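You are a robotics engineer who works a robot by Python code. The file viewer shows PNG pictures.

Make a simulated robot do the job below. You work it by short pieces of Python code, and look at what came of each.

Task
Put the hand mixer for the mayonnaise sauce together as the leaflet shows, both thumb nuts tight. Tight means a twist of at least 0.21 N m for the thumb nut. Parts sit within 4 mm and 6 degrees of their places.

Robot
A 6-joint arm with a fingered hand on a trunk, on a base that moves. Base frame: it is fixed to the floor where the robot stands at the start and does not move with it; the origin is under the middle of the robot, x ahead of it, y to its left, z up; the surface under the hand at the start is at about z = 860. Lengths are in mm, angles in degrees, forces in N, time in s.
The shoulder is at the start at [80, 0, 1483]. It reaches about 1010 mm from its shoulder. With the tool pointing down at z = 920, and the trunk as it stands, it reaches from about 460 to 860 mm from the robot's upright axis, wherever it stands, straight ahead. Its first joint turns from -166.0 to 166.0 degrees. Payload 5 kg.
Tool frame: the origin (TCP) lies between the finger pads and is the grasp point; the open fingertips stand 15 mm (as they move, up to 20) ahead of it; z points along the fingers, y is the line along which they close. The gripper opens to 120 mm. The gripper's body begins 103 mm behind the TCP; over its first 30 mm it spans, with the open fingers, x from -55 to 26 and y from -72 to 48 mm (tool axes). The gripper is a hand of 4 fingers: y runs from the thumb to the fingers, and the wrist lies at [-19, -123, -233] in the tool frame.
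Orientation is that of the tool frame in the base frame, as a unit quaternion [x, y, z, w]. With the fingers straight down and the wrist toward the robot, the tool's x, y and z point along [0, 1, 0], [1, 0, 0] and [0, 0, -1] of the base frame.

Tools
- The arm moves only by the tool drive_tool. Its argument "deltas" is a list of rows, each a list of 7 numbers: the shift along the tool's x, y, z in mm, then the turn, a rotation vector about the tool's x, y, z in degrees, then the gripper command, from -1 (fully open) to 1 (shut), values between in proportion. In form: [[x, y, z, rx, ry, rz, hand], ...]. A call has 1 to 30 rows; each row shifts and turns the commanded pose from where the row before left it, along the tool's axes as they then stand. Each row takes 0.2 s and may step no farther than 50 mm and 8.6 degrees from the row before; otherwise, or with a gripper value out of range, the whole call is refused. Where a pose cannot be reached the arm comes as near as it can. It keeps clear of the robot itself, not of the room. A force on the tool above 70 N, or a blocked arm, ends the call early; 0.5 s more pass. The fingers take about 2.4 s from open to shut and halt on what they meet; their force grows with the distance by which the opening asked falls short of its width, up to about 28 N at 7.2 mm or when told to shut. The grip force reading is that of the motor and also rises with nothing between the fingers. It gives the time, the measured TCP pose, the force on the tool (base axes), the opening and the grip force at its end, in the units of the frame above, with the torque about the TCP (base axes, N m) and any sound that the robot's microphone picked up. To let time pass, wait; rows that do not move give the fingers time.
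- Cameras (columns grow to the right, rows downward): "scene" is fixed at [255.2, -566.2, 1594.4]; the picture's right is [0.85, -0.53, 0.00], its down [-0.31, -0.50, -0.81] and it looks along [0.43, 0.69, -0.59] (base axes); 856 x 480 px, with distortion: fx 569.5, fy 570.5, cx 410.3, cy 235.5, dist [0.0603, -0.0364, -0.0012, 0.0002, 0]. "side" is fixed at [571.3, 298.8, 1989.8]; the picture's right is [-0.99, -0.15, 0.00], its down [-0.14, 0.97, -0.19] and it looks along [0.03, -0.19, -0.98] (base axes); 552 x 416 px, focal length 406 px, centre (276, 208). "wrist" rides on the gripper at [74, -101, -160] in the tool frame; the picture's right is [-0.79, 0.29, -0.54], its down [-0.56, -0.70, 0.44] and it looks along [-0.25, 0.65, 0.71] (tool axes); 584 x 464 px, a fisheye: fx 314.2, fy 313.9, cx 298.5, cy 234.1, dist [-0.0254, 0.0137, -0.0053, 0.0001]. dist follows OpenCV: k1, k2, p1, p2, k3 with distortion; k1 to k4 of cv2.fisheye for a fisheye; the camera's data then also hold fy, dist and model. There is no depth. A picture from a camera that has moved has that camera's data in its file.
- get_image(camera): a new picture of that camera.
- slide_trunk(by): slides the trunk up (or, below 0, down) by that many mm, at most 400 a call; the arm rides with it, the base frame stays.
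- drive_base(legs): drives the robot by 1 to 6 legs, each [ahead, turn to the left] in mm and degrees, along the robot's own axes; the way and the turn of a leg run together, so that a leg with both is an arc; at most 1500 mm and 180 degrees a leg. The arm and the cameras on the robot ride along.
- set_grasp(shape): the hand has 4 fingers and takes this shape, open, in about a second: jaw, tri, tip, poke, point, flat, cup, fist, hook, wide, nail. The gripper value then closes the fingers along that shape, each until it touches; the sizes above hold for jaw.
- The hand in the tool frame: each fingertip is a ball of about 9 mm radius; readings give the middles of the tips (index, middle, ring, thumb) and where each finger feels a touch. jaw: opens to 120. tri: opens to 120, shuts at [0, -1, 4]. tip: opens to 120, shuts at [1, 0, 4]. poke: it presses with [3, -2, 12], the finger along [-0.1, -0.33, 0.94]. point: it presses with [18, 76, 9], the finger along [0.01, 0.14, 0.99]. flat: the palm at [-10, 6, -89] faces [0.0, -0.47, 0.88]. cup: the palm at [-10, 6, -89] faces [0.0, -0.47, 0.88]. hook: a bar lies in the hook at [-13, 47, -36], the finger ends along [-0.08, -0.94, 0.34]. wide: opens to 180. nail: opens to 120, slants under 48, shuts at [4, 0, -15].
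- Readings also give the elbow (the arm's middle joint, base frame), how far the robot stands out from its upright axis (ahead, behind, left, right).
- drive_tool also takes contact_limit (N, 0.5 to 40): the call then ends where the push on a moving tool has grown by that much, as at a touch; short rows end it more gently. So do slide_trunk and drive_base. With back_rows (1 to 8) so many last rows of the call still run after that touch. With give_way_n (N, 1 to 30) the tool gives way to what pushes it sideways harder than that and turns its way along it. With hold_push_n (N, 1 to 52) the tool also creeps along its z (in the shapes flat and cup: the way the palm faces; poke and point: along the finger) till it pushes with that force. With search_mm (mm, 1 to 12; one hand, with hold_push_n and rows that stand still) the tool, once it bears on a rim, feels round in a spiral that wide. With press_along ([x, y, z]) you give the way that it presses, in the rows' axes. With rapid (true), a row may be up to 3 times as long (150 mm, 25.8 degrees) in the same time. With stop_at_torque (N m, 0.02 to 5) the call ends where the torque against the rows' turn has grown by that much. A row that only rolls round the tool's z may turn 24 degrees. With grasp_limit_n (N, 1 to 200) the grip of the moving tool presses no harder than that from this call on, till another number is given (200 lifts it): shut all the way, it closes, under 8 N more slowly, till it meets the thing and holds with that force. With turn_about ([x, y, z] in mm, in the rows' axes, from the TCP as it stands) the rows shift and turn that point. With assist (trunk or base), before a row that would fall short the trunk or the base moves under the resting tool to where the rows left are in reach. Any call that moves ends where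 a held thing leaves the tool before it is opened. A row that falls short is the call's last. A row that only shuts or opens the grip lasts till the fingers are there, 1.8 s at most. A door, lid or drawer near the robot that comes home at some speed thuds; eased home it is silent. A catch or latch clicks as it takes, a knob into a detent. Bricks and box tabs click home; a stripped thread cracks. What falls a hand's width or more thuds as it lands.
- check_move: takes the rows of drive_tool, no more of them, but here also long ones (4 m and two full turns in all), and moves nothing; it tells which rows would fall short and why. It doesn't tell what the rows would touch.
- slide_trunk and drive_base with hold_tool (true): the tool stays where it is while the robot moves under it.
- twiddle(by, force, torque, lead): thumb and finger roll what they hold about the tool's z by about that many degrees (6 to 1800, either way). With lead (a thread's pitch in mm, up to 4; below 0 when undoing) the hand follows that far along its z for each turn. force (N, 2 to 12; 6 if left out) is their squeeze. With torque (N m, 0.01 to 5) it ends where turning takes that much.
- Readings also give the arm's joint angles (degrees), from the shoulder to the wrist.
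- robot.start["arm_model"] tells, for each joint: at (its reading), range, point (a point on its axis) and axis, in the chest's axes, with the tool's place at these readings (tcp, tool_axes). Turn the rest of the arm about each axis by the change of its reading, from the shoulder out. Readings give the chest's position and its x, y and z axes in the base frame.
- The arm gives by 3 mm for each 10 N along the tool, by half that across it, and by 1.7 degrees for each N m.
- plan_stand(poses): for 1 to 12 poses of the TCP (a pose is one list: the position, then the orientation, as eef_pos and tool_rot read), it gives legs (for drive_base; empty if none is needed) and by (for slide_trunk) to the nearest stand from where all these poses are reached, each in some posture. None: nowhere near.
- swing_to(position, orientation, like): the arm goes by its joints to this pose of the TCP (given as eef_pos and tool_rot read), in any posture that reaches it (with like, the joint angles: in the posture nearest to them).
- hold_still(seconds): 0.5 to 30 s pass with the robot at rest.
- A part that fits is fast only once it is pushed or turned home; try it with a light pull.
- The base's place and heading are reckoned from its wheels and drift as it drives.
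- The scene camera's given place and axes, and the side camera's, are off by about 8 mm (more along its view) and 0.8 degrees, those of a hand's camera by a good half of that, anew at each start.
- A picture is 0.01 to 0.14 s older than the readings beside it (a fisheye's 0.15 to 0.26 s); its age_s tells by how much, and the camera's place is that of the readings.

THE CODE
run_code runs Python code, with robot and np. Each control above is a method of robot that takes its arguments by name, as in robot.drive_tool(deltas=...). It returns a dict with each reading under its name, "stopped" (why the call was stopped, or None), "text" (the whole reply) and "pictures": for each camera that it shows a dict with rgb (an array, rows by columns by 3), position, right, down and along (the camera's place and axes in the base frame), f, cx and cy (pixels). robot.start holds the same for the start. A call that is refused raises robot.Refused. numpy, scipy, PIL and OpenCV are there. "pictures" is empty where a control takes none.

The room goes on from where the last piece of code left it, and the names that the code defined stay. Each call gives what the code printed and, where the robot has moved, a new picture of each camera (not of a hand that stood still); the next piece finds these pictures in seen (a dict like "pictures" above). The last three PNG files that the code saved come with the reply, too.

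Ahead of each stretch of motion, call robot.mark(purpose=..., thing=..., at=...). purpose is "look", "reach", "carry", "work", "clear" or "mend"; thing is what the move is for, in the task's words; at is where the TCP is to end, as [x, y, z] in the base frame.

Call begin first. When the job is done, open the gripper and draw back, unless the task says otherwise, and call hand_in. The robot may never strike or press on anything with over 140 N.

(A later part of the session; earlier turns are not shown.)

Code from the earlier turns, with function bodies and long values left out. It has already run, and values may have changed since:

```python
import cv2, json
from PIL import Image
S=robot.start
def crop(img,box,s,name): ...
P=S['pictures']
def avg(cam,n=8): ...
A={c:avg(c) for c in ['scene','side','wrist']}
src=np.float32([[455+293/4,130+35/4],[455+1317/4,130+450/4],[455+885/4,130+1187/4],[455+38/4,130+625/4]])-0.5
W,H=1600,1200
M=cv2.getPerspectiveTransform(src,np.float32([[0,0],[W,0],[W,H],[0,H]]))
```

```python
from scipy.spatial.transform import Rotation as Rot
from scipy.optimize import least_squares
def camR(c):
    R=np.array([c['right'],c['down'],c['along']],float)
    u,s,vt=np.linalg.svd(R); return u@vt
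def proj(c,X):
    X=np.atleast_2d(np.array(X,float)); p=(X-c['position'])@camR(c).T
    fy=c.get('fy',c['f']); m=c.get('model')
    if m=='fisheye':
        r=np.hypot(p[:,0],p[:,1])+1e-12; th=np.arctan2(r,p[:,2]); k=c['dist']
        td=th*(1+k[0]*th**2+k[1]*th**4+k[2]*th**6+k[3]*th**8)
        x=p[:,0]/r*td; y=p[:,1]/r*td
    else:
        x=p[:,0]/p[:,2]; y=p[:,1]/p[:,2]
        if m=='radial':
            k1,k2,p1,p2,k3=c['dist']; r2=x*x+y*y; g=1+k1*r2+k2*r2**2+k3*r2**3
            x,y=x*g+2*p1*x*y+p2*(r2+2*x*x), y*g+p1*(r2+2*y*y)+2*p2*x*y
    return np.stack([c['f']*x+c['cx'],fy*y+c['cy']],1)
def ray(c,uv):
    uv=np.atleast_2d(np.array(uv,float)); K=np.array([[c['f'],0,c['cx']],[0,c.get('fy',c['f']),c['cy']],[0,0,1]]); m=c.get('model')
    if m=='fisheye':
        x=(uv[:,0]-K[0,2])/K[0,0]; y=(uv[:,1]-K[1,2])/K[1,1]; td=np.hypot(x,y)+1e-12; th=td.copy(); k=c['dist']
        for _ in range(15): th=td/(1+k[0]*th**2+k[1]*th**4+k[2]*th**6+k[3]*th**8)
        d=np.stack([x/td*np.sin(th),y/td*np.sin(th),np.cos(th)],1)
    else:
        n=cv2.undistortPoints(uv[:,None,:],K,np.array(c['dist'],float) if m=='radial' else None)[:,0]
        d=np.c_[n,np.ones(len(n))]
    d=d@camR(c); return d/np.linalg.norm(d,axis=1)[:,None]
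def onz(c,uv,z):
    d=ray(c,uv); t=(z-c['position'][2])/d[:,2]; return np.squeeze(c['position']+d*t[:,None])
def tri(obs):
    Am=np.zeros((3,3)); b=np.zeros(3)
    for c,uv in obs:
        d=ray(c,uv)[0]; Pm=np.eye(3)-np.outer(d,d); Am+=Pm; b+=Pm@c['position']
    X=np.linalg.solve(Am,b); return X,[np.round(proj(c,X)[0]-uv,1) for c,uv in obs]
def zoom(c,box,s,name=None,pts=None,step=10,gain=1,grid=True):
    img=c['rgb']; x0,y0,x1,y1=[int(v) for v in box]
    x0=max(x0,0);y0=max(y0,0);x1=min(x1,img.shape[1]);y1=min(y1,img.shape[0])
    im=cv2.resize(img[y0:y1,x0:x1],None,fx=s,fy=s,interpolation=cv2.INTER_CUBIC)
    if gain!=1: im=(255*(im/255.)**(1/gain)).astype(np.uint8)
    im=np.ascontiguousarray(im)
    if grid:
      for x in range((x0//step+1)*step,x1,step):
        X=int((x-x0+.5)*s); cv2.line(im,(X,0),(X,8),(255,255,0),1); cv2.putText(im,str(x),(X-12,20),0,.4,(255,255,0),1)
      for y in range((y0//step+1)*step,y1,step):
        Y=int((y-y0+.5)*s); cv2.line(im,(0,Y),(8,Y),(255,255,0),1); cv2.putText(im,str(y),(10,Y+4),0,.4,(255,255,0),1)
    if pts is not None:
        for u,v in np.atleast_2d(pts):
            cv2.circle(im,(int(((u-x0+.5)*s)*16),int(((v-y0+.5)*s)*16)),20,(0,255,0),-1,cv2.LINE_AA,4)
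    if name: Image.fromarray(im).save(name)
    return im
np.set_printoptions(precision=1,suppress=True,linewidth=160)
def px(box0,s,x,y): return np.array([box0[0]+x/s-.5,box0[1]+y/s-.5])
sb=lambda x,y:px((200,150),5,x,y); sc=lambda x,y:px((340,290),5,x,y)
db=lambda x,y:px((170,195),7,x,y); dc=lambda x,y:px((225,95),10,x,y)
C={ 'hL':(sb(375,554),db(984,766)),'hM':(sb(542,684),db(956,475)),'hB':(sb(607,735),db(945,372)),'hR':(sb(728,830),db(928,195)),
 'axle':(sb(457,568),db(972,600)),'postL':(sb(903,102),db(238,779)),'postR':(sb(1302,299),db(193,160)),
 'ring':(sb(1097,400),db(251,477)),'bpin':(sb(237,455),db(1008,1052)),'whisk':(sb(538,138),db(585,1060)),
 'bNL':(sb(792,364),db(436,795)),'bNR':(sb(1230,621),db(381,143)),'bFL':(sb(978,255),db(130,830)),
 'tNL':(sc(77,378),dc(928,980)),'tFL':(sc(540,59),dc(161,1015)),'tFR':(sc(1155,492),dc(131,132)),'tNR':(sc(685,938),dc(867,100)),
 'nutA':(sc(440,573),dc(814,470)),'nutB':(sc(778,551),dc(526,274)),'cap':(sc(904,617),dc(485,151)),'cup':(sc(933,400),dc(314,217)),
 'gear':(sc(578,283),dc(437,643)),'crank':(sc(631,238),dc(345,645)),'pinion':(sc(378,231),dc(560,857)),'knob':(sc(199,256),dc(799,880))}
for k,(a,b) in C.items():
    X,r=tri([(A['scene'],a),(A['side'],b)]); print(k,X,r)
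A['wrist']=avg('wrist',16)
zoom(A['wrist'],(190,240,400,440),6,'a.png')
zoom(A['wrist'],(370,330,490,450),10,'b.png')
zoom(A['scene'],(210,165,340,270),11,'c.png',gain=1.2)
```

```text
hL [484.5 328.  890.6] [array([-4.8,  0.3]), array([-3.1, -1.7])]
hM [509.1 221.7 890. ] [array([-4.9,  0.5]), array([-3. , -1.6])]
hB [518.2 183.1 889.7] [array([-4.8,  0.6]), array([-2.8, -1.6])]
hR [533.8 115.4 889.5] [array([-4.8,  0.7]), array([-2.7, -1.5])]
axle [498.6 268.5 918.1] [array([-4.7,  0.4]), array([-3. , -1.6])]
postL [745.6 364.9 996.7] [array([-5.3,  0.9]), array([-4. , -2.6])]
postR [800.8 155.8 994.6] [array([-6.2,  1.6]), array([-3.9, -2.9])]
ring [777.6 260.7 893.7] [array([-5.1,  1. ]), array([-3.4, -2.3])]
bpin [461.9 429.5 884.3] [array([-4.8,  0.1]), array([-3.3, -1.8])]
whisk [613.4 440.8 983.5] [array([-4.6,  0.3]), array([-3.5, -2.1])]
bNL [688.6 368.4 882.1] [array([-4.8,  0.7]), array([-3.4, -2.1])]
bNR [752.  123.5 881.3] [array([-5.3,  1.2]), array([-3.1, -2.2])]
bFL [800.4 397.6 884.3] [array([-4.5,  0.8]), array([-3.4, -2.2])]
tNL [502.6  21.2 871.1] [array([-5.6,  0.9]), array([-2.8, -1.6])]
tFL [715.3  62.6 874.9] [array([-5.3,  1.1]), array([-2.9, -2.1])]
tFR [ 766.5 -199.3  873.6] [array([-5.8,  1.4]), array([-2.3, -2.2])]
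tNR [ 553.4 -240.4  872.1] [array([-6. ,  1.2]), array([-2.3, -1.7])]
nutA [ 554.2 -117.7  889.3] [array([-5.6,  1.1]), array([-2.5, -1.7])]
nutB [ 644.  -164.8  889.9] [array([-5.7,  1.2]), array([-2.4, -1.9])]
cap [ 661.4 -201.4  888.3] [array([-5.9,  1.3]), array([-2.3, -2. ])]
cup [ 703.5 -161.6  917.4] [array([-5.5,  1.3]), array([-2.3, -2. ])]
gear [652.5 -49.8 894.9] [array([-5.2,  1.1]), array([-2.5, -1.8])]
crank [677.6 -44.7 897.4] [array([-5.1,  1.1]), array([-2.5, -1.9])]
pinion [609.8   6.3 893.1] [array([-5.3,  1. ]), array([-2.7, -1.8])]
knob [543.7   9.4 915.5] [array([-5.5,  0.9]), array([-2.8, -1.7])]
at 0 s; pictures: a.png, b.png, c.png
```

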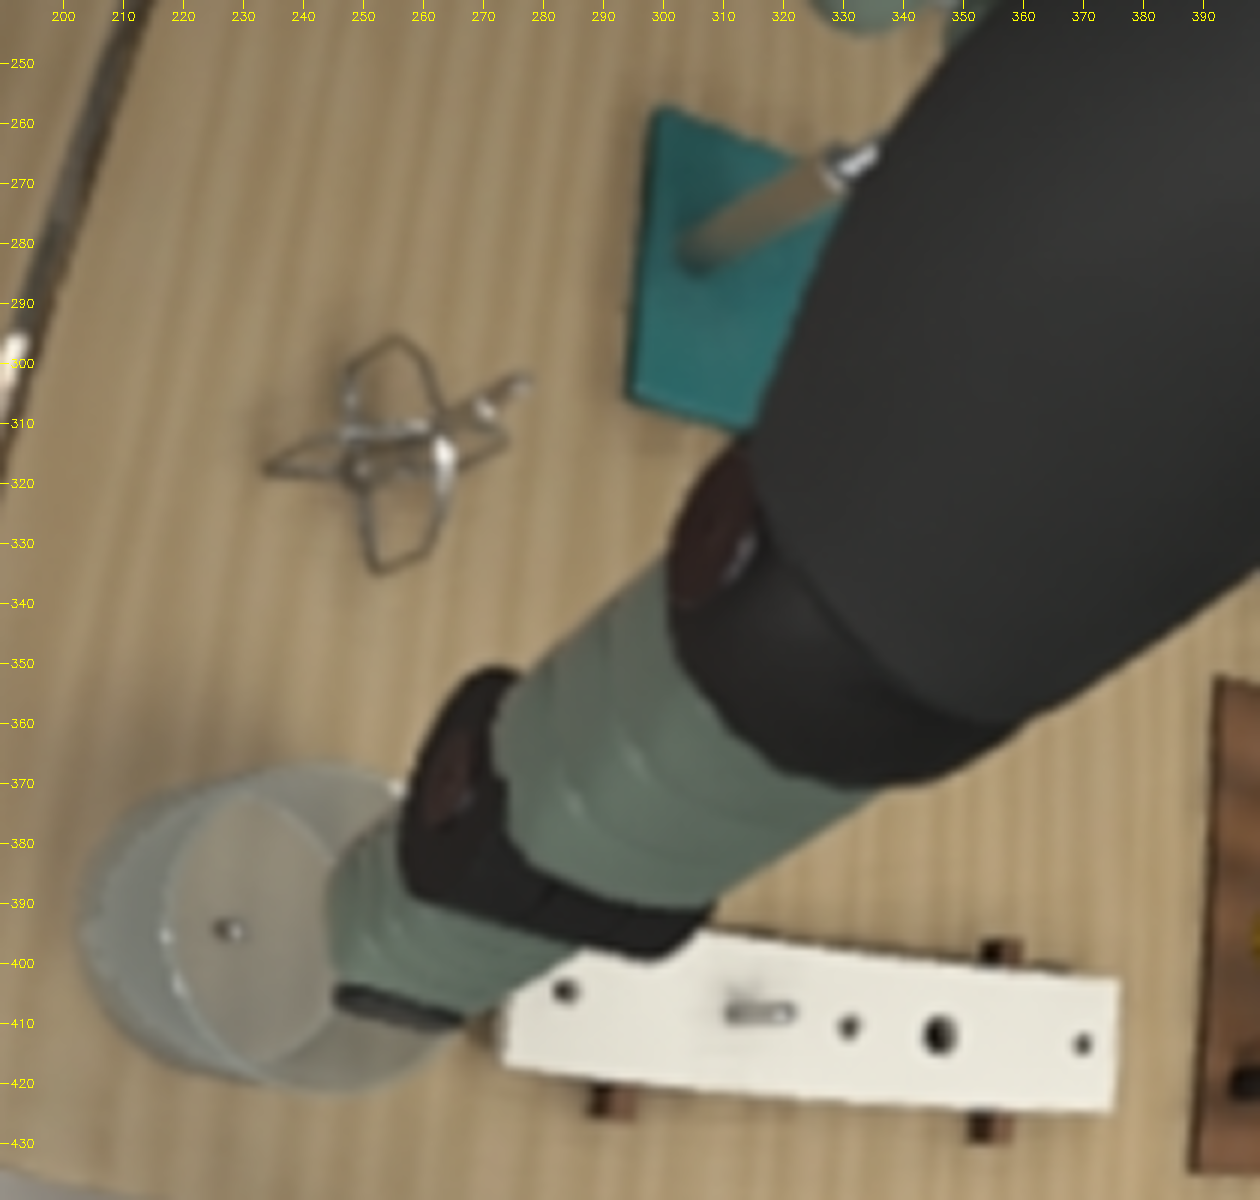

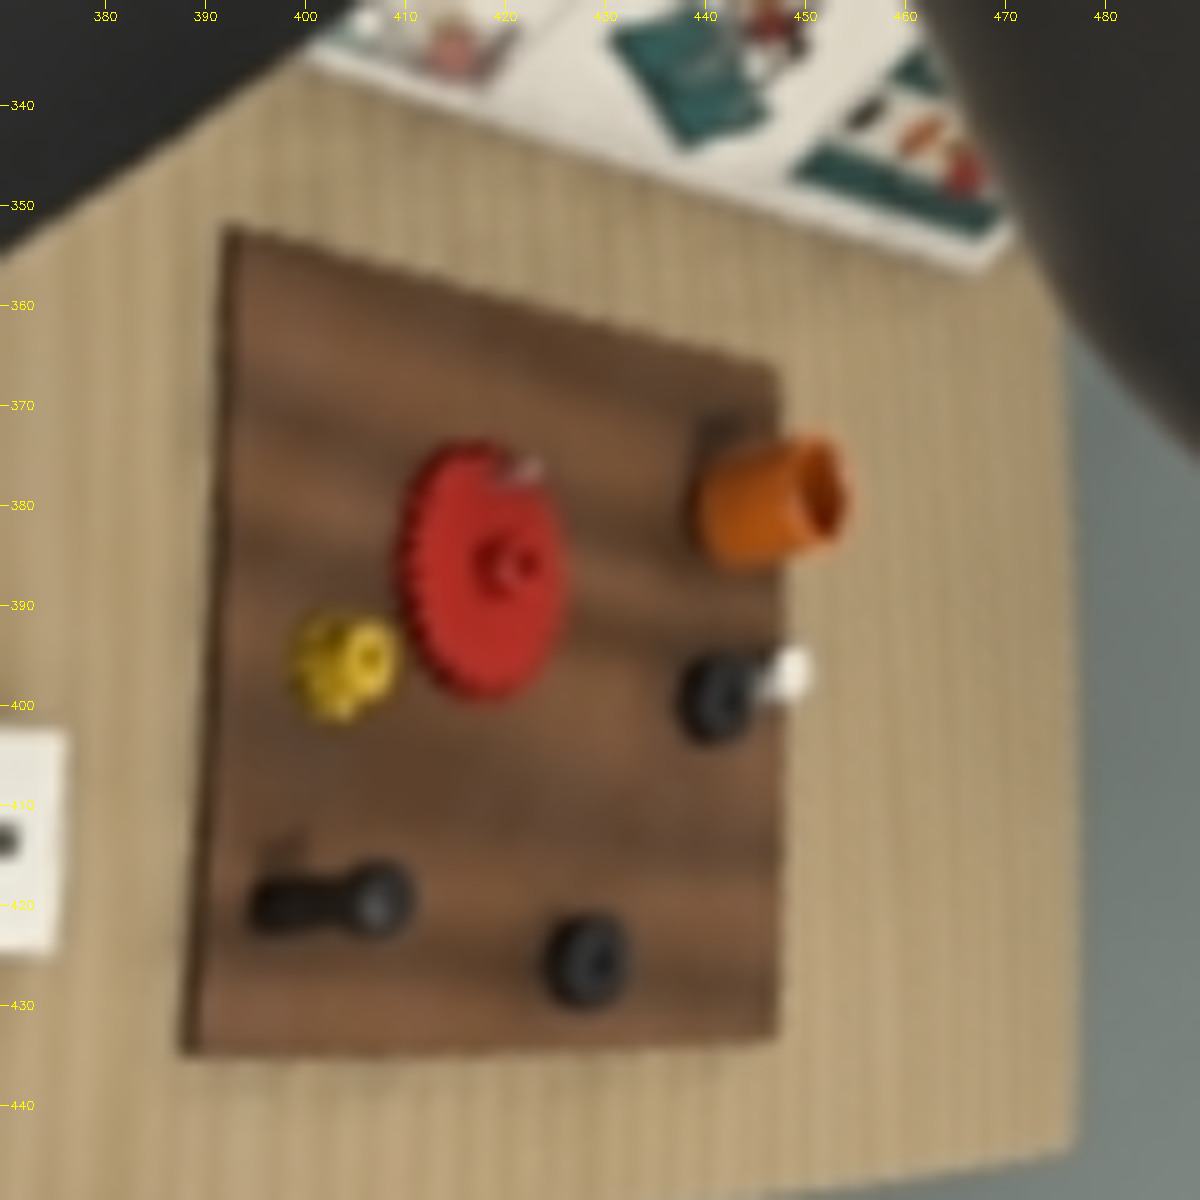

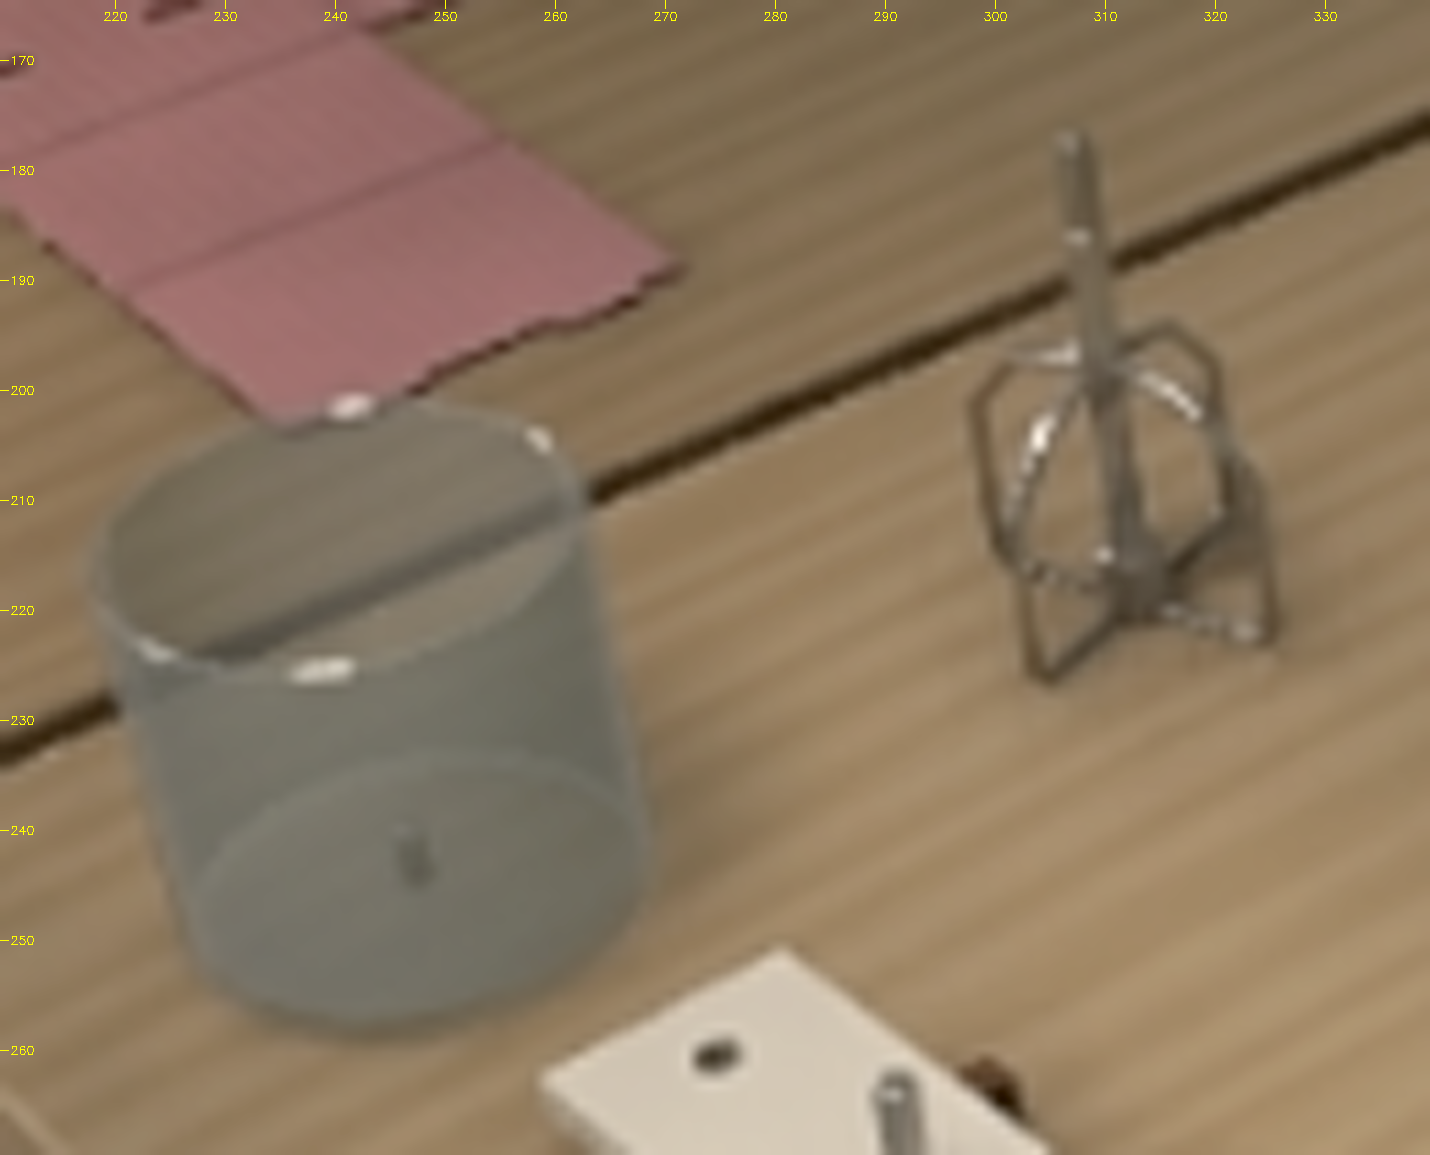

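```python
def Tof(r): return np.array(r['eef_pos'],float),Rot.from_quat(r['tool_rot']).as_matrix()
print(S['eef_pos'],S['tool_rot'])
V={'scene':dict(A['scene'],kind='scene'),'side':dict(A['side'],kind='side'),'w0':dict(A['wrist'],kind='wrist')}
OBS=[]
for k,(a,b) in C.items():
    OBS.append(('scene',k,a,.35)); OBS.append(('side',k,b,.35 if k!='whisk' else 1.5))
wa=lambda x,y:px((190,240),6,x,y); wb=lambda x,y:px((370,330),10,x,y)
for k,uv in dict(hL=wa(566,991),hM=wa(849,1027),hB=wa(939,1035),hR=wa(1083,1044),axle=wa(785,1013),bpin=wa(235,931),whisk=wa(521,384),bNL=wa(632,400),bFL=wa(662,107),
   tFL=wb(238,227),tNL=wb(198,1054),tFR=wb(778,368),tNR=wb(778,1040),nutA=wb(601,962),nutB=wb(733,697),cap=wb(793,673),cup=wb(820,490),gear=wb(519,562),crank=wb(530,467),pinion=wb(371,655),knob=wb(385,900)).items():
    OBS.append(('w0',k,uv,.45))
SAMEZ=[(['hL','hM','hB','hR'],.15),(['tNL','tFL','tFR','tNR'],.4),(['bNL','bNR','bFL'],.4),(['postL','postR'],.2),(['nutA','nutB'],.2)]
PRI={}   # point priors: name -> (xyz, sigma xyz)
CORR={k:np.zeros(6) for k in ['scene','side','wrist']}
def corr(c,d=None,kind=None):
    if d is None: d=CORR[kind or c['kind']]
    R=camR(c); R2=Rot.from_rotvec(np.radians(d[3:])).as_matrix()@R
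    return dict(c,position=np.array(c['position'])+d[:3]@R,right=R2[0],down=R2[1],along=R2[2])
PT={}
EXTRA=[]
def BA(verbose=True):
    names=sorted({o[1] for o in OBS})
    for n in names:
        if n not in PT:
            ob=[(corr(V[o[0]]),o[2]) for o in OBS if o[1]==n]
            PT[n]=tri(ob)[0] if len(ob)>1 else onz(ob[0][0],ob[0][1],900.)
    ks=['scene','side','wrist']; wv=[v for v in V if V[v]['kind']=='wrist' and any(o[0]==v for o in OBS)]
    x0=np.r_[np.concatenate([CORR[k] for k in ks]),np.zeros(6*len(wv)),np.concatenate([PT[n] for n in names])]
    n0=18+6*len(wv); idx={n:i for i,n in enumerate(names)}
    byv={v:[o for o in OBS if o[0]==v] for v in V}
    sig={'scene':np.array([6,6,10,.6,.6,.6]),'side':np.array([6,6,10,.6,.6,.6]),'wrist':np.array([3,3,5,.35,.35,.35])}
    def res(x,det=False):
        X=x[n0:].reshape(-1,3); r=[]; D={}
        for v,ob in byv.items():
            if not ob: continue
            d=x[6*ks.index(V[v]['kind']):][:6].copy()
            if v in wv: d=d+x[18+6*wv.index(v):][:6]
            e=proj(corr(V[v],d),X[[idx[o[1]] for o in ob]])-np.array([o[2] for o in ob]); D[v]=(ob,e)
            r.append((e/np.array([o[3] for o in ob])[:,None]).ravel())
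        if det: return D
        for i,k in enumerate(ks): r.append(x[6*i:6*i+6]/sig[k])
        r.append((x[18:n0].reshape(-1,6)/np.array([.3,.3,.3,.06,.06,.06])).ravel())
        for g,s in SAMEZ:
            z=X[[idx[n] for n in g if n in idx],2]; r.append((z-z.mean())/s)
        for n,(p,s) in PRI.items():
            if n in idx: r.append((X[idx[n]]-p)/s)
        Pd={n:X[i] for n,i in idx.items()}
        for f in EXTRA: r.append(np.atleast_1d(f(Pd)))
        return np.concatenate(r)
    so=least_squares(res,x0,loss='soft_l1',f_scale=2.); x=so.x
    cov=np.linalg.pinv(so.jac.T@so.jac); sd=np.sqrt(np.diag(cov))
    for i,k in enumerate(ks):
        CORR[k]=x[6*i:6*i+6]; print(k,np.round(CORR[k],2).tolist(),'sd',np.round(sd[6*i:6*i+6],2).tolist())
    for i,n in enumerate(names):
        PT[n]=x[n0+3*i:][:3]
        if verbose is True or (verbose and n in verbose): print(n,PT[n],sd[n0+3*i:][:3])
    for v,(ob,e) in res(x,True).items():
        print(v,'rms %.2f'%np.sqrt((e**2).mean()),[(o[1],np.round(q,1).tolist()) for o,q in zip(ob,e) if np.abs(q).max()>2.5*o[3]])
BA()
am=S['arm_model']; J0=np.array(am['at']); JP=np.array(am['point']); JA=np.array(am['axis']); JR=np.array(am['range'])
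def fk(q,chest=np.array([.8,.6,1482.9]),full=False):
    R=np.eye(3); t=np.zeros(3); pts=[]
    for i in range(7):
        pts.append(R@JP[i]+t+chest)
        if i==2: continue
        Ri=Rot.from_rotvec(JA[i]/np.linalg.norm(JA[i])*np.radians(q[i]-J0[i])).as_matrix()
        t=R@(JP[i]-Ri@JP[i])+t; R=R@Ri
    out=(R@np.array(am['tcp'])+t+chest,R@np.array(am['tool_axes']).T)
    return out+(np.array(pts),) if full else out
def Rdown(yaw): return Rot.from_euler('z',yaw,degrees=True).as_matrix()@np.array([[0,1,0],[1,0,0],[0,0,-1.]])
def ik(p,R,q0,chest=np.array([.8,.6,1482.9])):
    act=[0,1,3,4,5,6]
    def f(x):
        q=np.zeros(7); q[act]=x; pp,RR=fk(q,chest); return np.r_[pp-p,200*Rot.from_matrix(RR@R.T).as_rotvec()]
    so=least_squares(f,np.clip(np.array(q0,float)[act],JR[act,0]+.01,JR[act,1]-.01),bounds=(JR[act,0],JR[act,1]))
    q=np.zeros(7); q[act]=so.x; return q,np.linalg.norm(so.fun)
for nm,p in dict(beaker=[462,430,920],ring=[778,261,940],bridge=[509,222,890],post=[746,365,1000],nut=[554,-118,880],cup=[703,-162,900]).items():
    for yaw in [-150,-120,-90,-45,0,13,45,90,120,150,193]:
        q,e=ik(np.array(p),Rdown(yaw),J0); print(nm,yaw,q,'%.1f'%e)
```

```text
[469.0, 540.5, 1237.5] [0.707, 0.707, 0.0, 0.0]
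scene [-4.62, 2.05, 4.2, 0.47, 0.84, -0.2] sd [5.23, 4.73, 7.34, 0.2, 0.23, 0.22]
side [-4.35, -3.75, -2.44, 0.37, -0.26, 0.09] sd [5.12, 4.61, 5.33, 0.23, 0.28, 0.24]
wrist [-0.02, -0.01, -0.96, -0.06, 0.32, -0.15] sd [2.88, 2.79, 4.1, 0.23, 0.22, 0.21]
axle [487.4 274.6 906.9] [3.8 3.4 5.2]
bFL [791.9 407.9 868.4] [4.9 3.8 5.7]
bNL [678.3 377.4 868.1] [4.4 3.6 5.7]
bNR [743.5 130.4 868.4] [4.7 4.3 5.7]
bpin [449.3 438.2 871. ] [3.9 3.2 5.6]
cap [ 653.4 -196.8  878.6] [4.7 5.7 5.6]
crank [669.2 -39.2 886.7] [4.5 4.9 5.5]
cup [ 695.6 -156.5  907.5] [4.7 5.5 5.4]
gear [643.9 -44.4 884.1] [4.4 4.9 5.5]
hB [507.4 188.8 878.7] [3.9 3.7 5.4]
hL [472.9 335.1 878.7] [3.9 3.3 5.4]
hM [498.2 227.7 878.7] [3.9 3.6 5.4]
hR [523.4 120.6 878.7] [4.  4.  5.4]
knob [534.4  14.1 905.3] [4.1 4.4 5.2]
nutA [ 545.2 -113.7  880.4] [4.3 5.1 5.5]
nutB [ 635.7 -160.2  880.5] [4.6 5.5 5.5]
pinion [600.8  11.2 882.9] [4.2 4.5 5.4]
postL [737.5 373.8 983. ] [4.4 3.6 5.1]
postR [793.6 162.4 983. ] [4.7 4.2 5.1]
ring [769.  268.8 879.9] [4.7 4.  5.7]
tFL [706.4  68.5 863.3] [4.6 4.5 5.6]
tFR [ 758.7 -194.   863.3] [5.1 5.9 5.6]
tNL [492.4  24.6 863.1] [4.1 4.4 5.5]
tNR [ 545.  -236.6  863.4] [4.5 5.8 5.6]
whisk [604.5 454.9 966.9] [4.1 3.3 5.1]
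scene rms 0.15 []
side rms 0.33 []
w0 rms 0.21 []
beaker -150 [-42.8  63.3   0.    2.   11.2 -99.2 172. ] 75.2
beaker -120 [ -52.    59.1    0.    11.9   -5.  -105.5  172. ] 9.6
beaker -90 [ -56.8   48.4    0.    33.1  -20.9 -112.3  144.2] 0.0
beaker -45 [ -60.8   29.4    0.    68.   -36.9 -105.4   98.3] 0.0
beaker 0 [-57.8  15.6   0.   89.6 -30.8 -84.2  55.2] 0.0
beaker 13 [-55.2  13.    0.   93.3 -24.4 -78.2  41.2] 0.0
beaker 45 [-46.9  10.8   0.   96.2  -1.2 -70.1   1.9] 0.0
beaker 90 [-37.4  18.4   0.   85.4  29.  -80.6 -51.4] 0.0
beaker 120 [-35.9  28.1   0.   70.3  36.8 -93.1 -80.3] 0.0
beaker 150 [ -37.7   39.6    0.    49.9   34.8 -102.8 -108.3] 0.0
beaker 193 [-37.5  61.7   0.    2.   21.2 -97.4 172. ] 113.8
ring -150 [-23.   64.3   0.   11.9  -4.4 -90.3 171.5] 101.0
ring -120 [-26.6  63.3   0.   11.9 -19.5 -87.7 146.8] 83.5
ring -90 [-29.   61.9   0.   11.9 -31.3 -81.4 123.7] 54.2
ring -45 [-29.2  58.6   0.   15.3 -38.7 -67.8  87.4] 0.0
ring 0 [-22.8  38.    0.   56.3 -15.5 -60.4  26.3] 0.0
ring 13 [-20.2  37.4   0.   57.4  -5.1 -58.1   8.4] 0.0
ring 45 [-14.4  42.6   0.   47.7  20.9 -59.1 -36.4] 0.0
ring 90 [-11.3  60.8   0.   11.9  39.1 -63.8 -92.7] 26.9
ring 120 [ -12.4   62.2    0.    11.9   34.8  -74.  -115.7] 61.8
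ring 150 [ -15.1   63.6    0.    11.9   25.1  -82.6 -138.7] 88.9
ring 193 [-18.7  65.3   0.    9.8   5.4 -89.  172. ] 113.6
bridge -150 [ -28.5   47.7    0.    25.    -0.9 -115.   172. ] 36.4
bridge -120 [ -35.6   43.4    0.    32.   -16.1 -115.   154.7] 35.9
bridge -90 [ -40.1   21.4    0.    74.6  -31.9 -115.   120.2] 15.4
bridge -45 [-42.    8.8   0.   93.8 -37.4 -98.2  80. ] 0.0
bridge 0 [-33.5  -1.6   0.  106.1 -20.3 -73.4  33.9] 0.0
bridge 13 [-29.2  -2.6   0.  107.3 -10.4 -69.1  16.8] 0.0
bridge 45 [-18.8  -0.3   0.  104.8  16.3 -71.1 -26.9] 0.0
bridge 90 [-12.4  11.3   0.   90.5  36.  -92.1 -73.1] 0.0
bridge 120 [ -13.8   20.6    0.    77.1   36.9 -105.9  -98.3] 0.0
bridge 150 [ -18.    29.1    0.    63.    29.9 -115.  -124.3] 5.1
bridge 193 [ -22.3   58.     0.     2.     8.7 -103.4  172. ] 68.2
post -150 [-29.4  68.8   0.   12.   -0.3 -95.3 172. ] 102.4
post -120 [-34.   68.    0.   11.9 -16.  -93.7 152.2] 86.1
post -90 [-36.7  66.7   0.   11.9 -28.8 -88.2 127.8] 58.6
post -45 [-37.7  65.2   0.   11.9 -38.1 -74.5  92.2] 3.8
post 0 [-32.5  42.1   0.   58.7 -20.2 -69.6  34.2] 0.0
post 13 [-30.   40.7   0.   61.4 -11.1 -66.7  18.2] 0.0
post 45 [-24.   43.2   0.   56.7  13.7 -65.4 -22.8] 0.0
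post 90 [-19.6  65.3   0.   11.9  37.7 -65.7 -82.4] 10.8
post 120 [ -20.2   66.3    0.    11.9   36.2  -75.9 -106.7] 47.9
post 150 [ -22.4   67.6    0.    11.9   28.4  -85.  -130.1] 78.7
post 193 [-25.   71.4   0.    5.4  10.  -90.9 172. ] 122.9
nut -150 [   3.9   31.4    0.    54.4  -23.3 -115.   141. ] 26.1
nut -120 [   0.2   20.     0.    76.3  -34.5 -112.7  110.8] 0.0
nut -90 [ -0.6  10.5   0.   89.8 -37.5 -98.6  84.2] 0.0
nut -45 [  6.9  -0.5   0.  103.3 -22.8 -73.4  38.9] 0.0
nut 0 [ 21.5  -0.3   0.  103.1  13.7 -68.3 -22.6] 0.0
nut 13 [ 24.8   2.1   0.  100.3  22.7 -73.  -38.7] 0.0
nut 45 [ 28.7  10.9   0.   89.4  35.3 -88.6 -70.9] 0.0
nut 90 [  26.1   25.     0.    68.6   34.7 -108.3 -109.2] 0.0
nut 120 [  21.3   33.7    0.    53.1   24.8 -115.  -136. ] 6.0
nut 150 [  15.4   43.5    0.    33.3    9.6 -115.  -164. ] 15.0
nut 193 [   6.9   42.3    0.    34.1  -13.3 -115.   159.2] 24.9
cup -150 [  6.8  58.4   0.   11.9 -21.2 -93.4 145.2] 32.3
cup -120 [  4.   56.9   0.   11.9 -32.8 -87.1 123. ] 2.2
cup -90 [  3.7  34.8   0.   55.3 -36.9 -87.9  86.9] 0.0
cup -45 [  9.7  21.8   0.   76.9 -21.9 -68.7  37.8] 0.0
cup 0 [ 20.   22.2   0.   76.4  13.3 -63.9 -22.1] 0.0
cup 13 [ 22.4  24.9   0.   72.2  22.2 -67.1 -38.6] 0.0
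cup 45 [ 25.6  35.8   0.   53.6  35.5 -78.  -74.7] 0.0
cup 90 [  23.8   57.8    0.    11.9   33.3  -82.6 -121.6] 20.6
cup 120 [  20.2   59.1    0.    11.9   22.6  -90.2 -143.6] 44.8
cup 150 [  15.6   59.8    0.    11.9    8.7  -95.1 -167.1] 55.7
cup 193 [  9.   59.1   0.   11.9 -13.3 -95.5 158.3] 44.6
at 0 s; pictures: none, as the robot has not moved
```

```python
def cs(): return corr(V['scene'])
def cd(): return corr(V['side'])
def circ(c0,r,z,n=48):
    a=np.linspace(0,2*np.pi,n,endpoint=False); return np.c_[c0[0]+r*np.cos(a),c0[1]+r*np.sin(a),np.full(n,z)]
def fitcirc(obs,x0,fixz=None,fixr=None):
    # obs: list of (cam, [uv..]); x0 = x,y,z,r
    def f(x):
        z=x[2] if fixz is None else fixz; rr=x[3] if fixr is None else fixr; r=[]
        for c,uv in obs:
            P_=np.atleast_2d(onz(c,uv,z)); r.append(np.hypot(*(P_[:,:2]-x[:2]).T)-rr)
        return np.r_[np.concatenate(r),1e-4*(x-np.array(x0))]
    so=least_squares(f,np.array(x0,float)); return so.x,so.fun[:-4]
zc=lambda x,y:px((210,165),11,x,y)
rim=[zc(*p) for p in [(88,570),(150,662),(320,683),(480,630),(585,510),(545,430),(350,398),(200,450)]]
rimd=[db(*p) for p in [(1153,1085),(1030,1216),(1120,1178),(930,992),(897,1085),(1030,957)]]
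rimw=[wa(*p) for p in [(163,935),(180,1010),(330,1093),(320,762),(398,783),(215,815)]]
print(fitcirc([(cs(),rim),(cd(),rimd),(corr(V['w0']),rimw)],[449,438,945,45]))
bot=[zc(*p) for p in [(200,965),(370,1043),(560,990),(655,880)]]
print(fitcirc([(cs(),bot)],[449,438,860,45],fixz=859.))
for nm,a,b in [('leafTL',px((455,130),4,293,35),(139.5,179)),('leafTR',px((455,130),4,1317,450),(141.5,10.5)),('leafBL',px((455,130),4,38,625),(222,199)),('leafBR',px((455,130),4,885,1180),(219,58))]:
    print(nm,tri([(cs(),a),(cd(),b)]))
print('table back',onz(cs(),(381,158.5),859),onz(cs(),(791,381),859),'front',onz(cs(),(188,246),859))
zoom(cs(),(130,0,290,100),8,'a.png',pts=proj(cs(),Tof(S)[0]+np.array(S['fingertips'])@Tof(S)[1].T),gain=1.5)
zoom(corr(V['w0']),(230,160,410,420),5,'b.png',pts=proj(corr(V['w0']),Tof(S)[0]+np.array(S['fingertips'])@Tof(S)[1].T),gain=1.5)
```

```text
(array([449.2, 438.5, 940. ,  44.9]), array([-0.6,  1.6,  2.2, -0.4, -1. ,  1.1,  2.2, -1.2, -0.2,  0.4,  1. ,  0.4,  1. , -2.7, -0.8,  0.6, -1.1, -0.1,  0.5, -3.1]))
(array([448.4, 433.3, 860. ,  42.6]), array([-0.2,  0.5, -0.6,  0.3]))
leafTL (array([ 902.8,  116.4, 1121.6]), [array([ 0.3, -0.1]), array([0.2, 0.2])])
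leafTR (array([ 986.4, -293.4, 1120. ]), [array([-0.5,  0.2]), array([-0.2, -0.2])])
leafBL (array([756.5,  85.7, 865.2]), [array([ 0.2, -0. ]), array([0.1, 0.1])])
leafBR (array([ 832. , -329. ,  882.5]), [array([ 3.9, -1. ]), array([1.3, 1.4])])
table back [868.  615.7 859. ] [1062.5 -359.   859. ] front [342.2 501.5 859. ]
at 0 s; pictures: a.png, b.png
```

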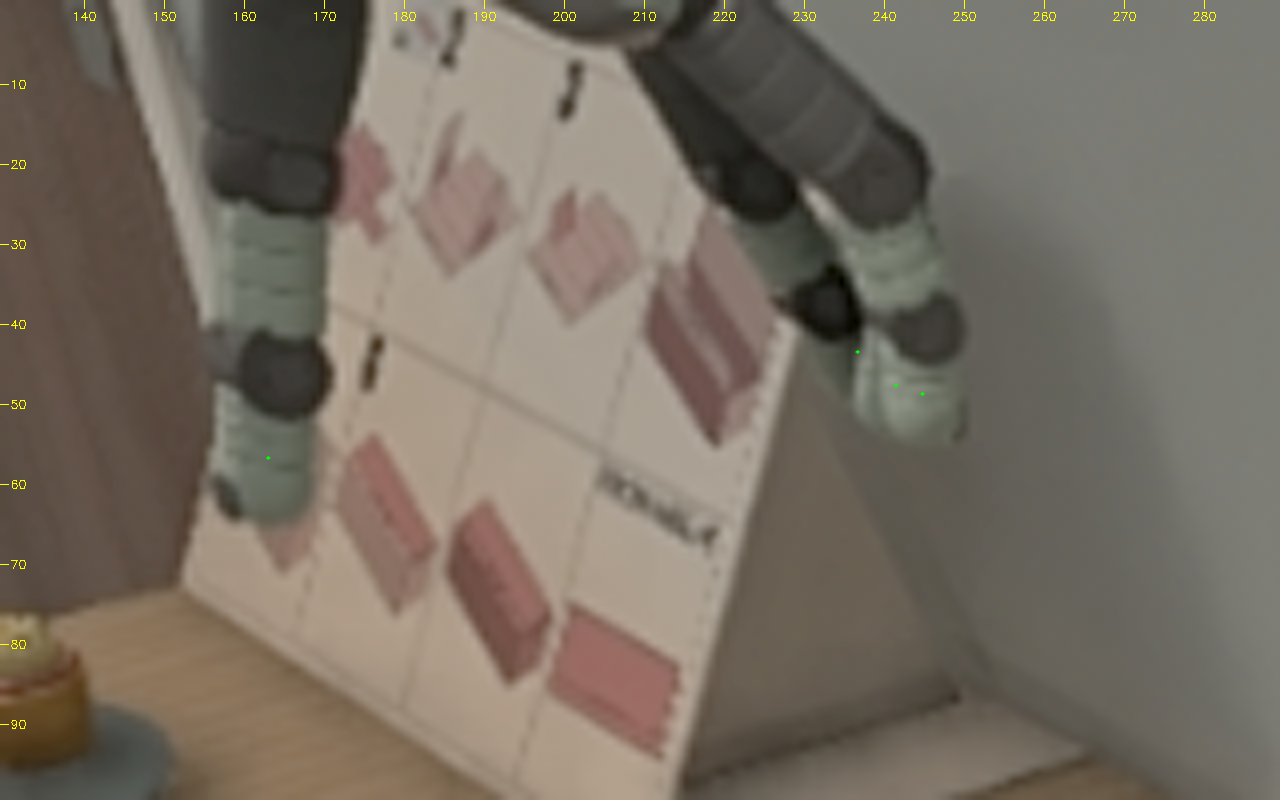

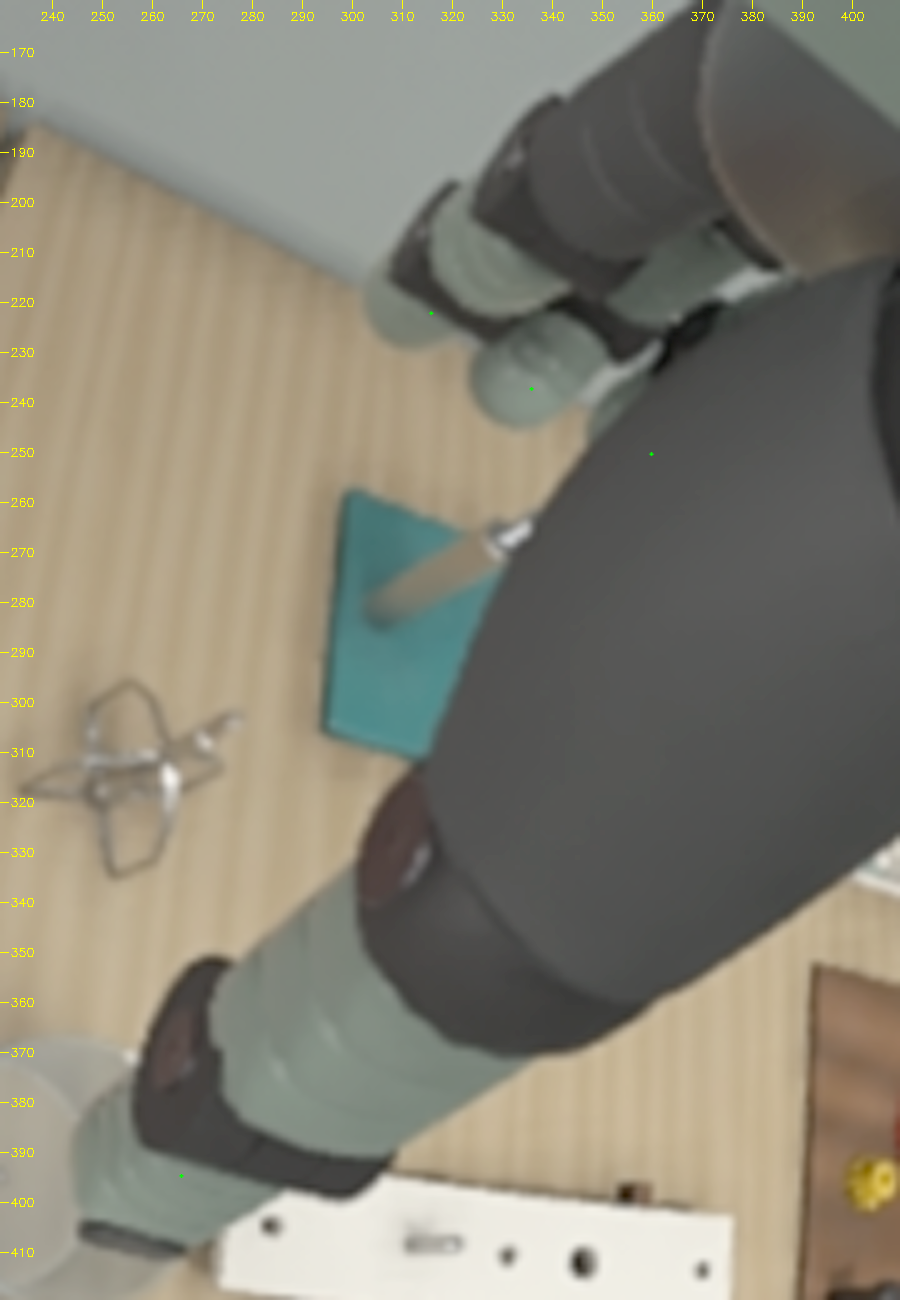

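```python
from scipy.spatial.transform import Slerp
from scipy.interpolate import PchipInterpolator
last=S; GR=-1.0
def show(r):
    global last
    if 'eef_pos' in r: last=r
    p,R=Tof(last); print(r['text']); print('  yaw %.2f'%yawof(R),'z-axis',np.round(R[:,2],3).tolist()); return r
def yawof(R): return np.degrees(np.arctan2(R[1,1],R[0,1]))
def brief(r):
    global last
    last=r; p,R=Tof(r)
    print('t',r['clock'],'pos',p,'yaw %.1f'%yawof(R),'tilt',np.round(np.degrees(R[:2,2]),1),'F',r['contact_force'],'T',r['ft_torque'],'w',r['gripper_width'],'gf',r['grip_force'],'stop',r['stopped']); return r
def rows_from(poses,grips,p0=None,R0=None):
    if p0 is None: p0,R0=Tof(last)
    rows=[]
    for (p,R),g in zip(poses,grips):
        rows.append([float(v) for v in np.r_[R0.T@(p-p0),np.degrees(Rot.from_matrix(R0.T@R).as_rotvec()),np.clip(g,-1,1)]]); p0,R0=p,R
    return rows
def path(wps,v=36.,w=7.,blend=25.,g=None,acc=12.,p0=None,R0=None):
    """wps: list of (pos, R or yaw [,grip]); rounded corners, eased ends"""
    if p0 is None: p0,R0=Tof(last)
    Ps=[p0]; Rs=[R0]; Gs=[GR if g is None else g]
    for wp in wps:
        Ps.append(np.array(wp[0],float)); Rs.append(Rdown(wp[1]) if np.isscalar(wp[1]) else wp[1]); Gs.append(wp[2] if len(wp)>2 else Gs[-1])
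    s=[0]
    for i in range(1,len(Ps)):
        s.append(s[-1]+max(np.linalg.norm(Ps[i]-Ps[i-1]),np.degrees(Rot.from_matrix(Rs[i-1].T@Rs[i]).magnitude())*v/w,1e-3))
    s=np.array(s); Ps=np.array(Ps); L=s[-1]; sl=Slerp(s,Rot.from_matrix(Rs))
    def P_(u):
        b=min(blend,u,L-u); us=np.linspace(u-b,u+b,21); return np.array([np.interp(us,s,Ps[:,k]).mean() for k in range(3)])
    n=1
    while True:
        st=np.array([min(v,acc*(i+1),acc*(n-i)) for i in range(n)],float)
        if st.sum()>=L: break
        n+=1
    us=np.clip(np.cumsum(st)/st.sum()*L,0,L)
    return rows_from([(P_(u),sl([u]).as_matrix()[0]) for u in us],[np.interp(u,s,Gs) for u in us],p0,R0)
def run(rows,full=False,**kw):
    global GR
    for i in range(0,len(rows),30):
        r=robot.drive_tool(deltas=rows[i:i+30],**kw); GR=rows[i:i+30][-1][6]
        (show if full else brief)(r)
        if r['stopped']: break
    return r
def chk(rows): print(robot.check_move(deltas=rows[:30])['text'])
def gv(width): return 1-2*width/120.
def snap(name,n=10):
    d=avg('wrist',n); d['kind']='wrist'; d['tool']=Tof(last); d['tips']=np.array(last['fingertips']); V[name]=d; return corr(d)
YAW=14.9
robot.mark(purpose='reach',thing='beaker',at=[449,440,918])
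show(robot.set_grasp(shape='tri'))
rows=path([([449,440,1000],YAW)]); chk(rows); run(rows,full=True)
c=snap('w1'); zoom(c,(0,0,584,464),2.5,'a.png',pts=proj(c,list(PT.values())),step=50)
```

```text
clock: 0.9
eef_pos: [468.9, 540.5, 1237.5]
tool_rot: [0.707, 0.707, 0.0, 0.0]
contact_force: [-1.0, -0.3, 0.2]
ft_torque: [-0.01, 0.01, -0.03]
gripper_width: 118.6
grip_force: 0.0
shape: tri
fingertips: [[10.4, 67.3, 3.8], [-12.5, 69.1, 5.3], [-33.1, -8.5, -62.4], [-0.5, -70.8, 2.3]]
joint angles: [-63.0, 48.4, 0.0, 90.1, -36.2, -114.6, 40.5]
elbow: [229.4, 294.0, 1241.6]
trunk travel left (down, up): [-762.0, 78.0]
robot x, y, heading: [0.1, 0.4, 0.1]
stands out: [560.0, 296.0, 631.0, 338.0]
chest position: [0.7, 0.6, 1482.9]
chest axes: [[1.0, 0.0, 0.0], [0.0, 1.0, -0.0002], [0.0, 0.0002, 1.0]]
  yaw 0.00 z-axis [0.0, 0.0, -1.0]
every row is in reach
fingertips at the last pose, as now bent (base frame): [[512.0, 467.0, 996.0], [518.0, 446.0, 995.0], [449.0, 405.0, 1063.0], [381.0, 421.0, 998.0]]
clock: 3.4
eef_pos: [448.1, 437.6, 1001.2]
tool_rot: [0.611, 0.792, -0.001, 0.001]
contact_force: [0.2, 0.7, -0.4]
ft_torque: [0.0, 0.0, 0.0]
gripper_width: 118.6
grip_force: 0.1
shape: tri
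fingertips: [[10.4, 67.3, 3.8], [-10.4, 68.7, 5.2], [-33.0, -8.1, -65.1], [-0.5, -70.8, 2.3]]
joint angles: [-56.9, 16.0, 0.0, 103.3, -24.0, -90.3, 35.7]
elbow: [161.5, 126.3, 1101.0]
joints allow a turn about the tool's z of: [50.0, -140.0]
trunk travel left (down, up): [-762.0, 78.0]
robot x, y, heading: [0.1, 0.4, 0.1]
stands out: [543.0, 296.0, 498.0, 338.0]
chest position: [0.7, 0.5, 1482.9]
chest axes: [[1.0, 0.0, 0.0], [0.0, 1.0, -0.0001], [0.0, 0.0001, 1.0]]
  yaw 14.70 z-axis [0.0, -0.003, -1.0]
at 3 s; pictures: scene, wrist, side, a.png
```

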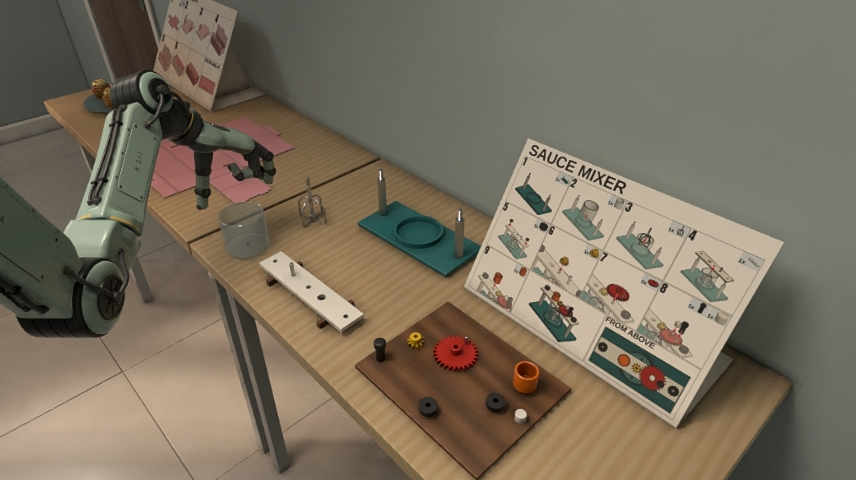

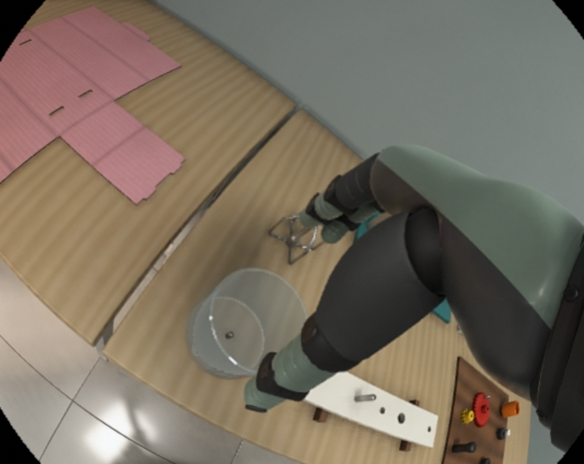

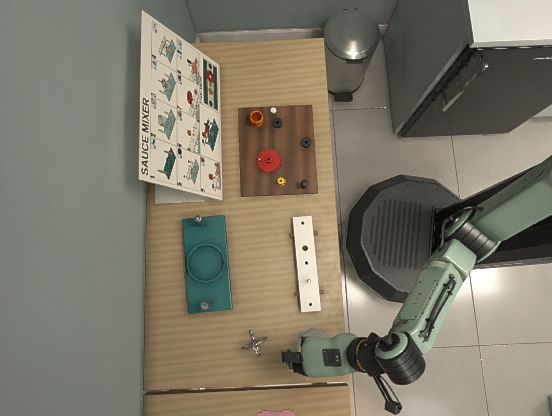

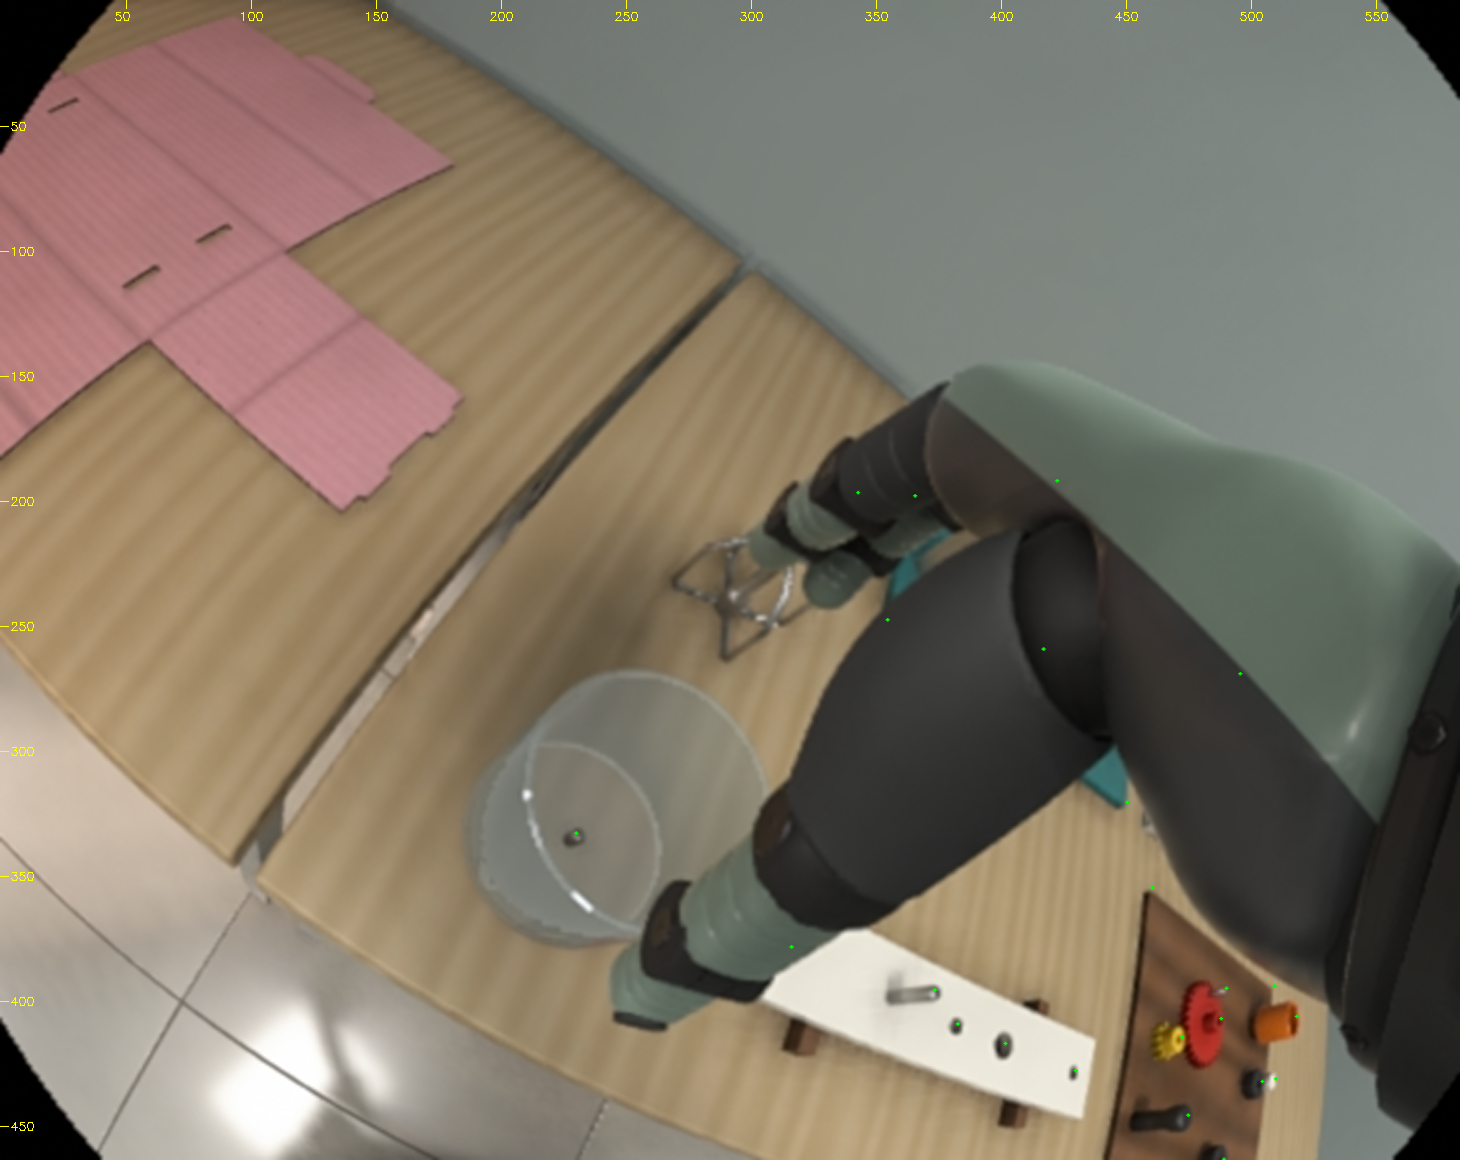

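```python
zoom(c,(340,370,450,455),12,'a.png')
zoom(c,(430,310,540,464),8,'b.png',gain=1.3)
zoom(c,(175,200,335,390),7,'c.png')
for v in ['w0','w1']:
    p,R=Tof(S) if v=='w0' else V[v]['tool']; print((V[v]['position']-p)@R, np.round(camR(V[v])@R,4).tolist())
print(robot.get_image(camera='wrist')['text'])
```

```text
[  74.2 -102.9 -160.2] [[-0.7886, 0.2879, -0.5433], [-0.5604, -0.7001, 0.4425], [-0.253, 0.6534, 0.7135]]
[  74.1 -101.5 -159.4] [[-0.7886, 0.288, -0.5432], [-0.56, -0.7012, 0.4412], [-0.2539, 0.6522, 0.7143]]
taken
at 3 s; pictures: a.png, b.png, c.png
```

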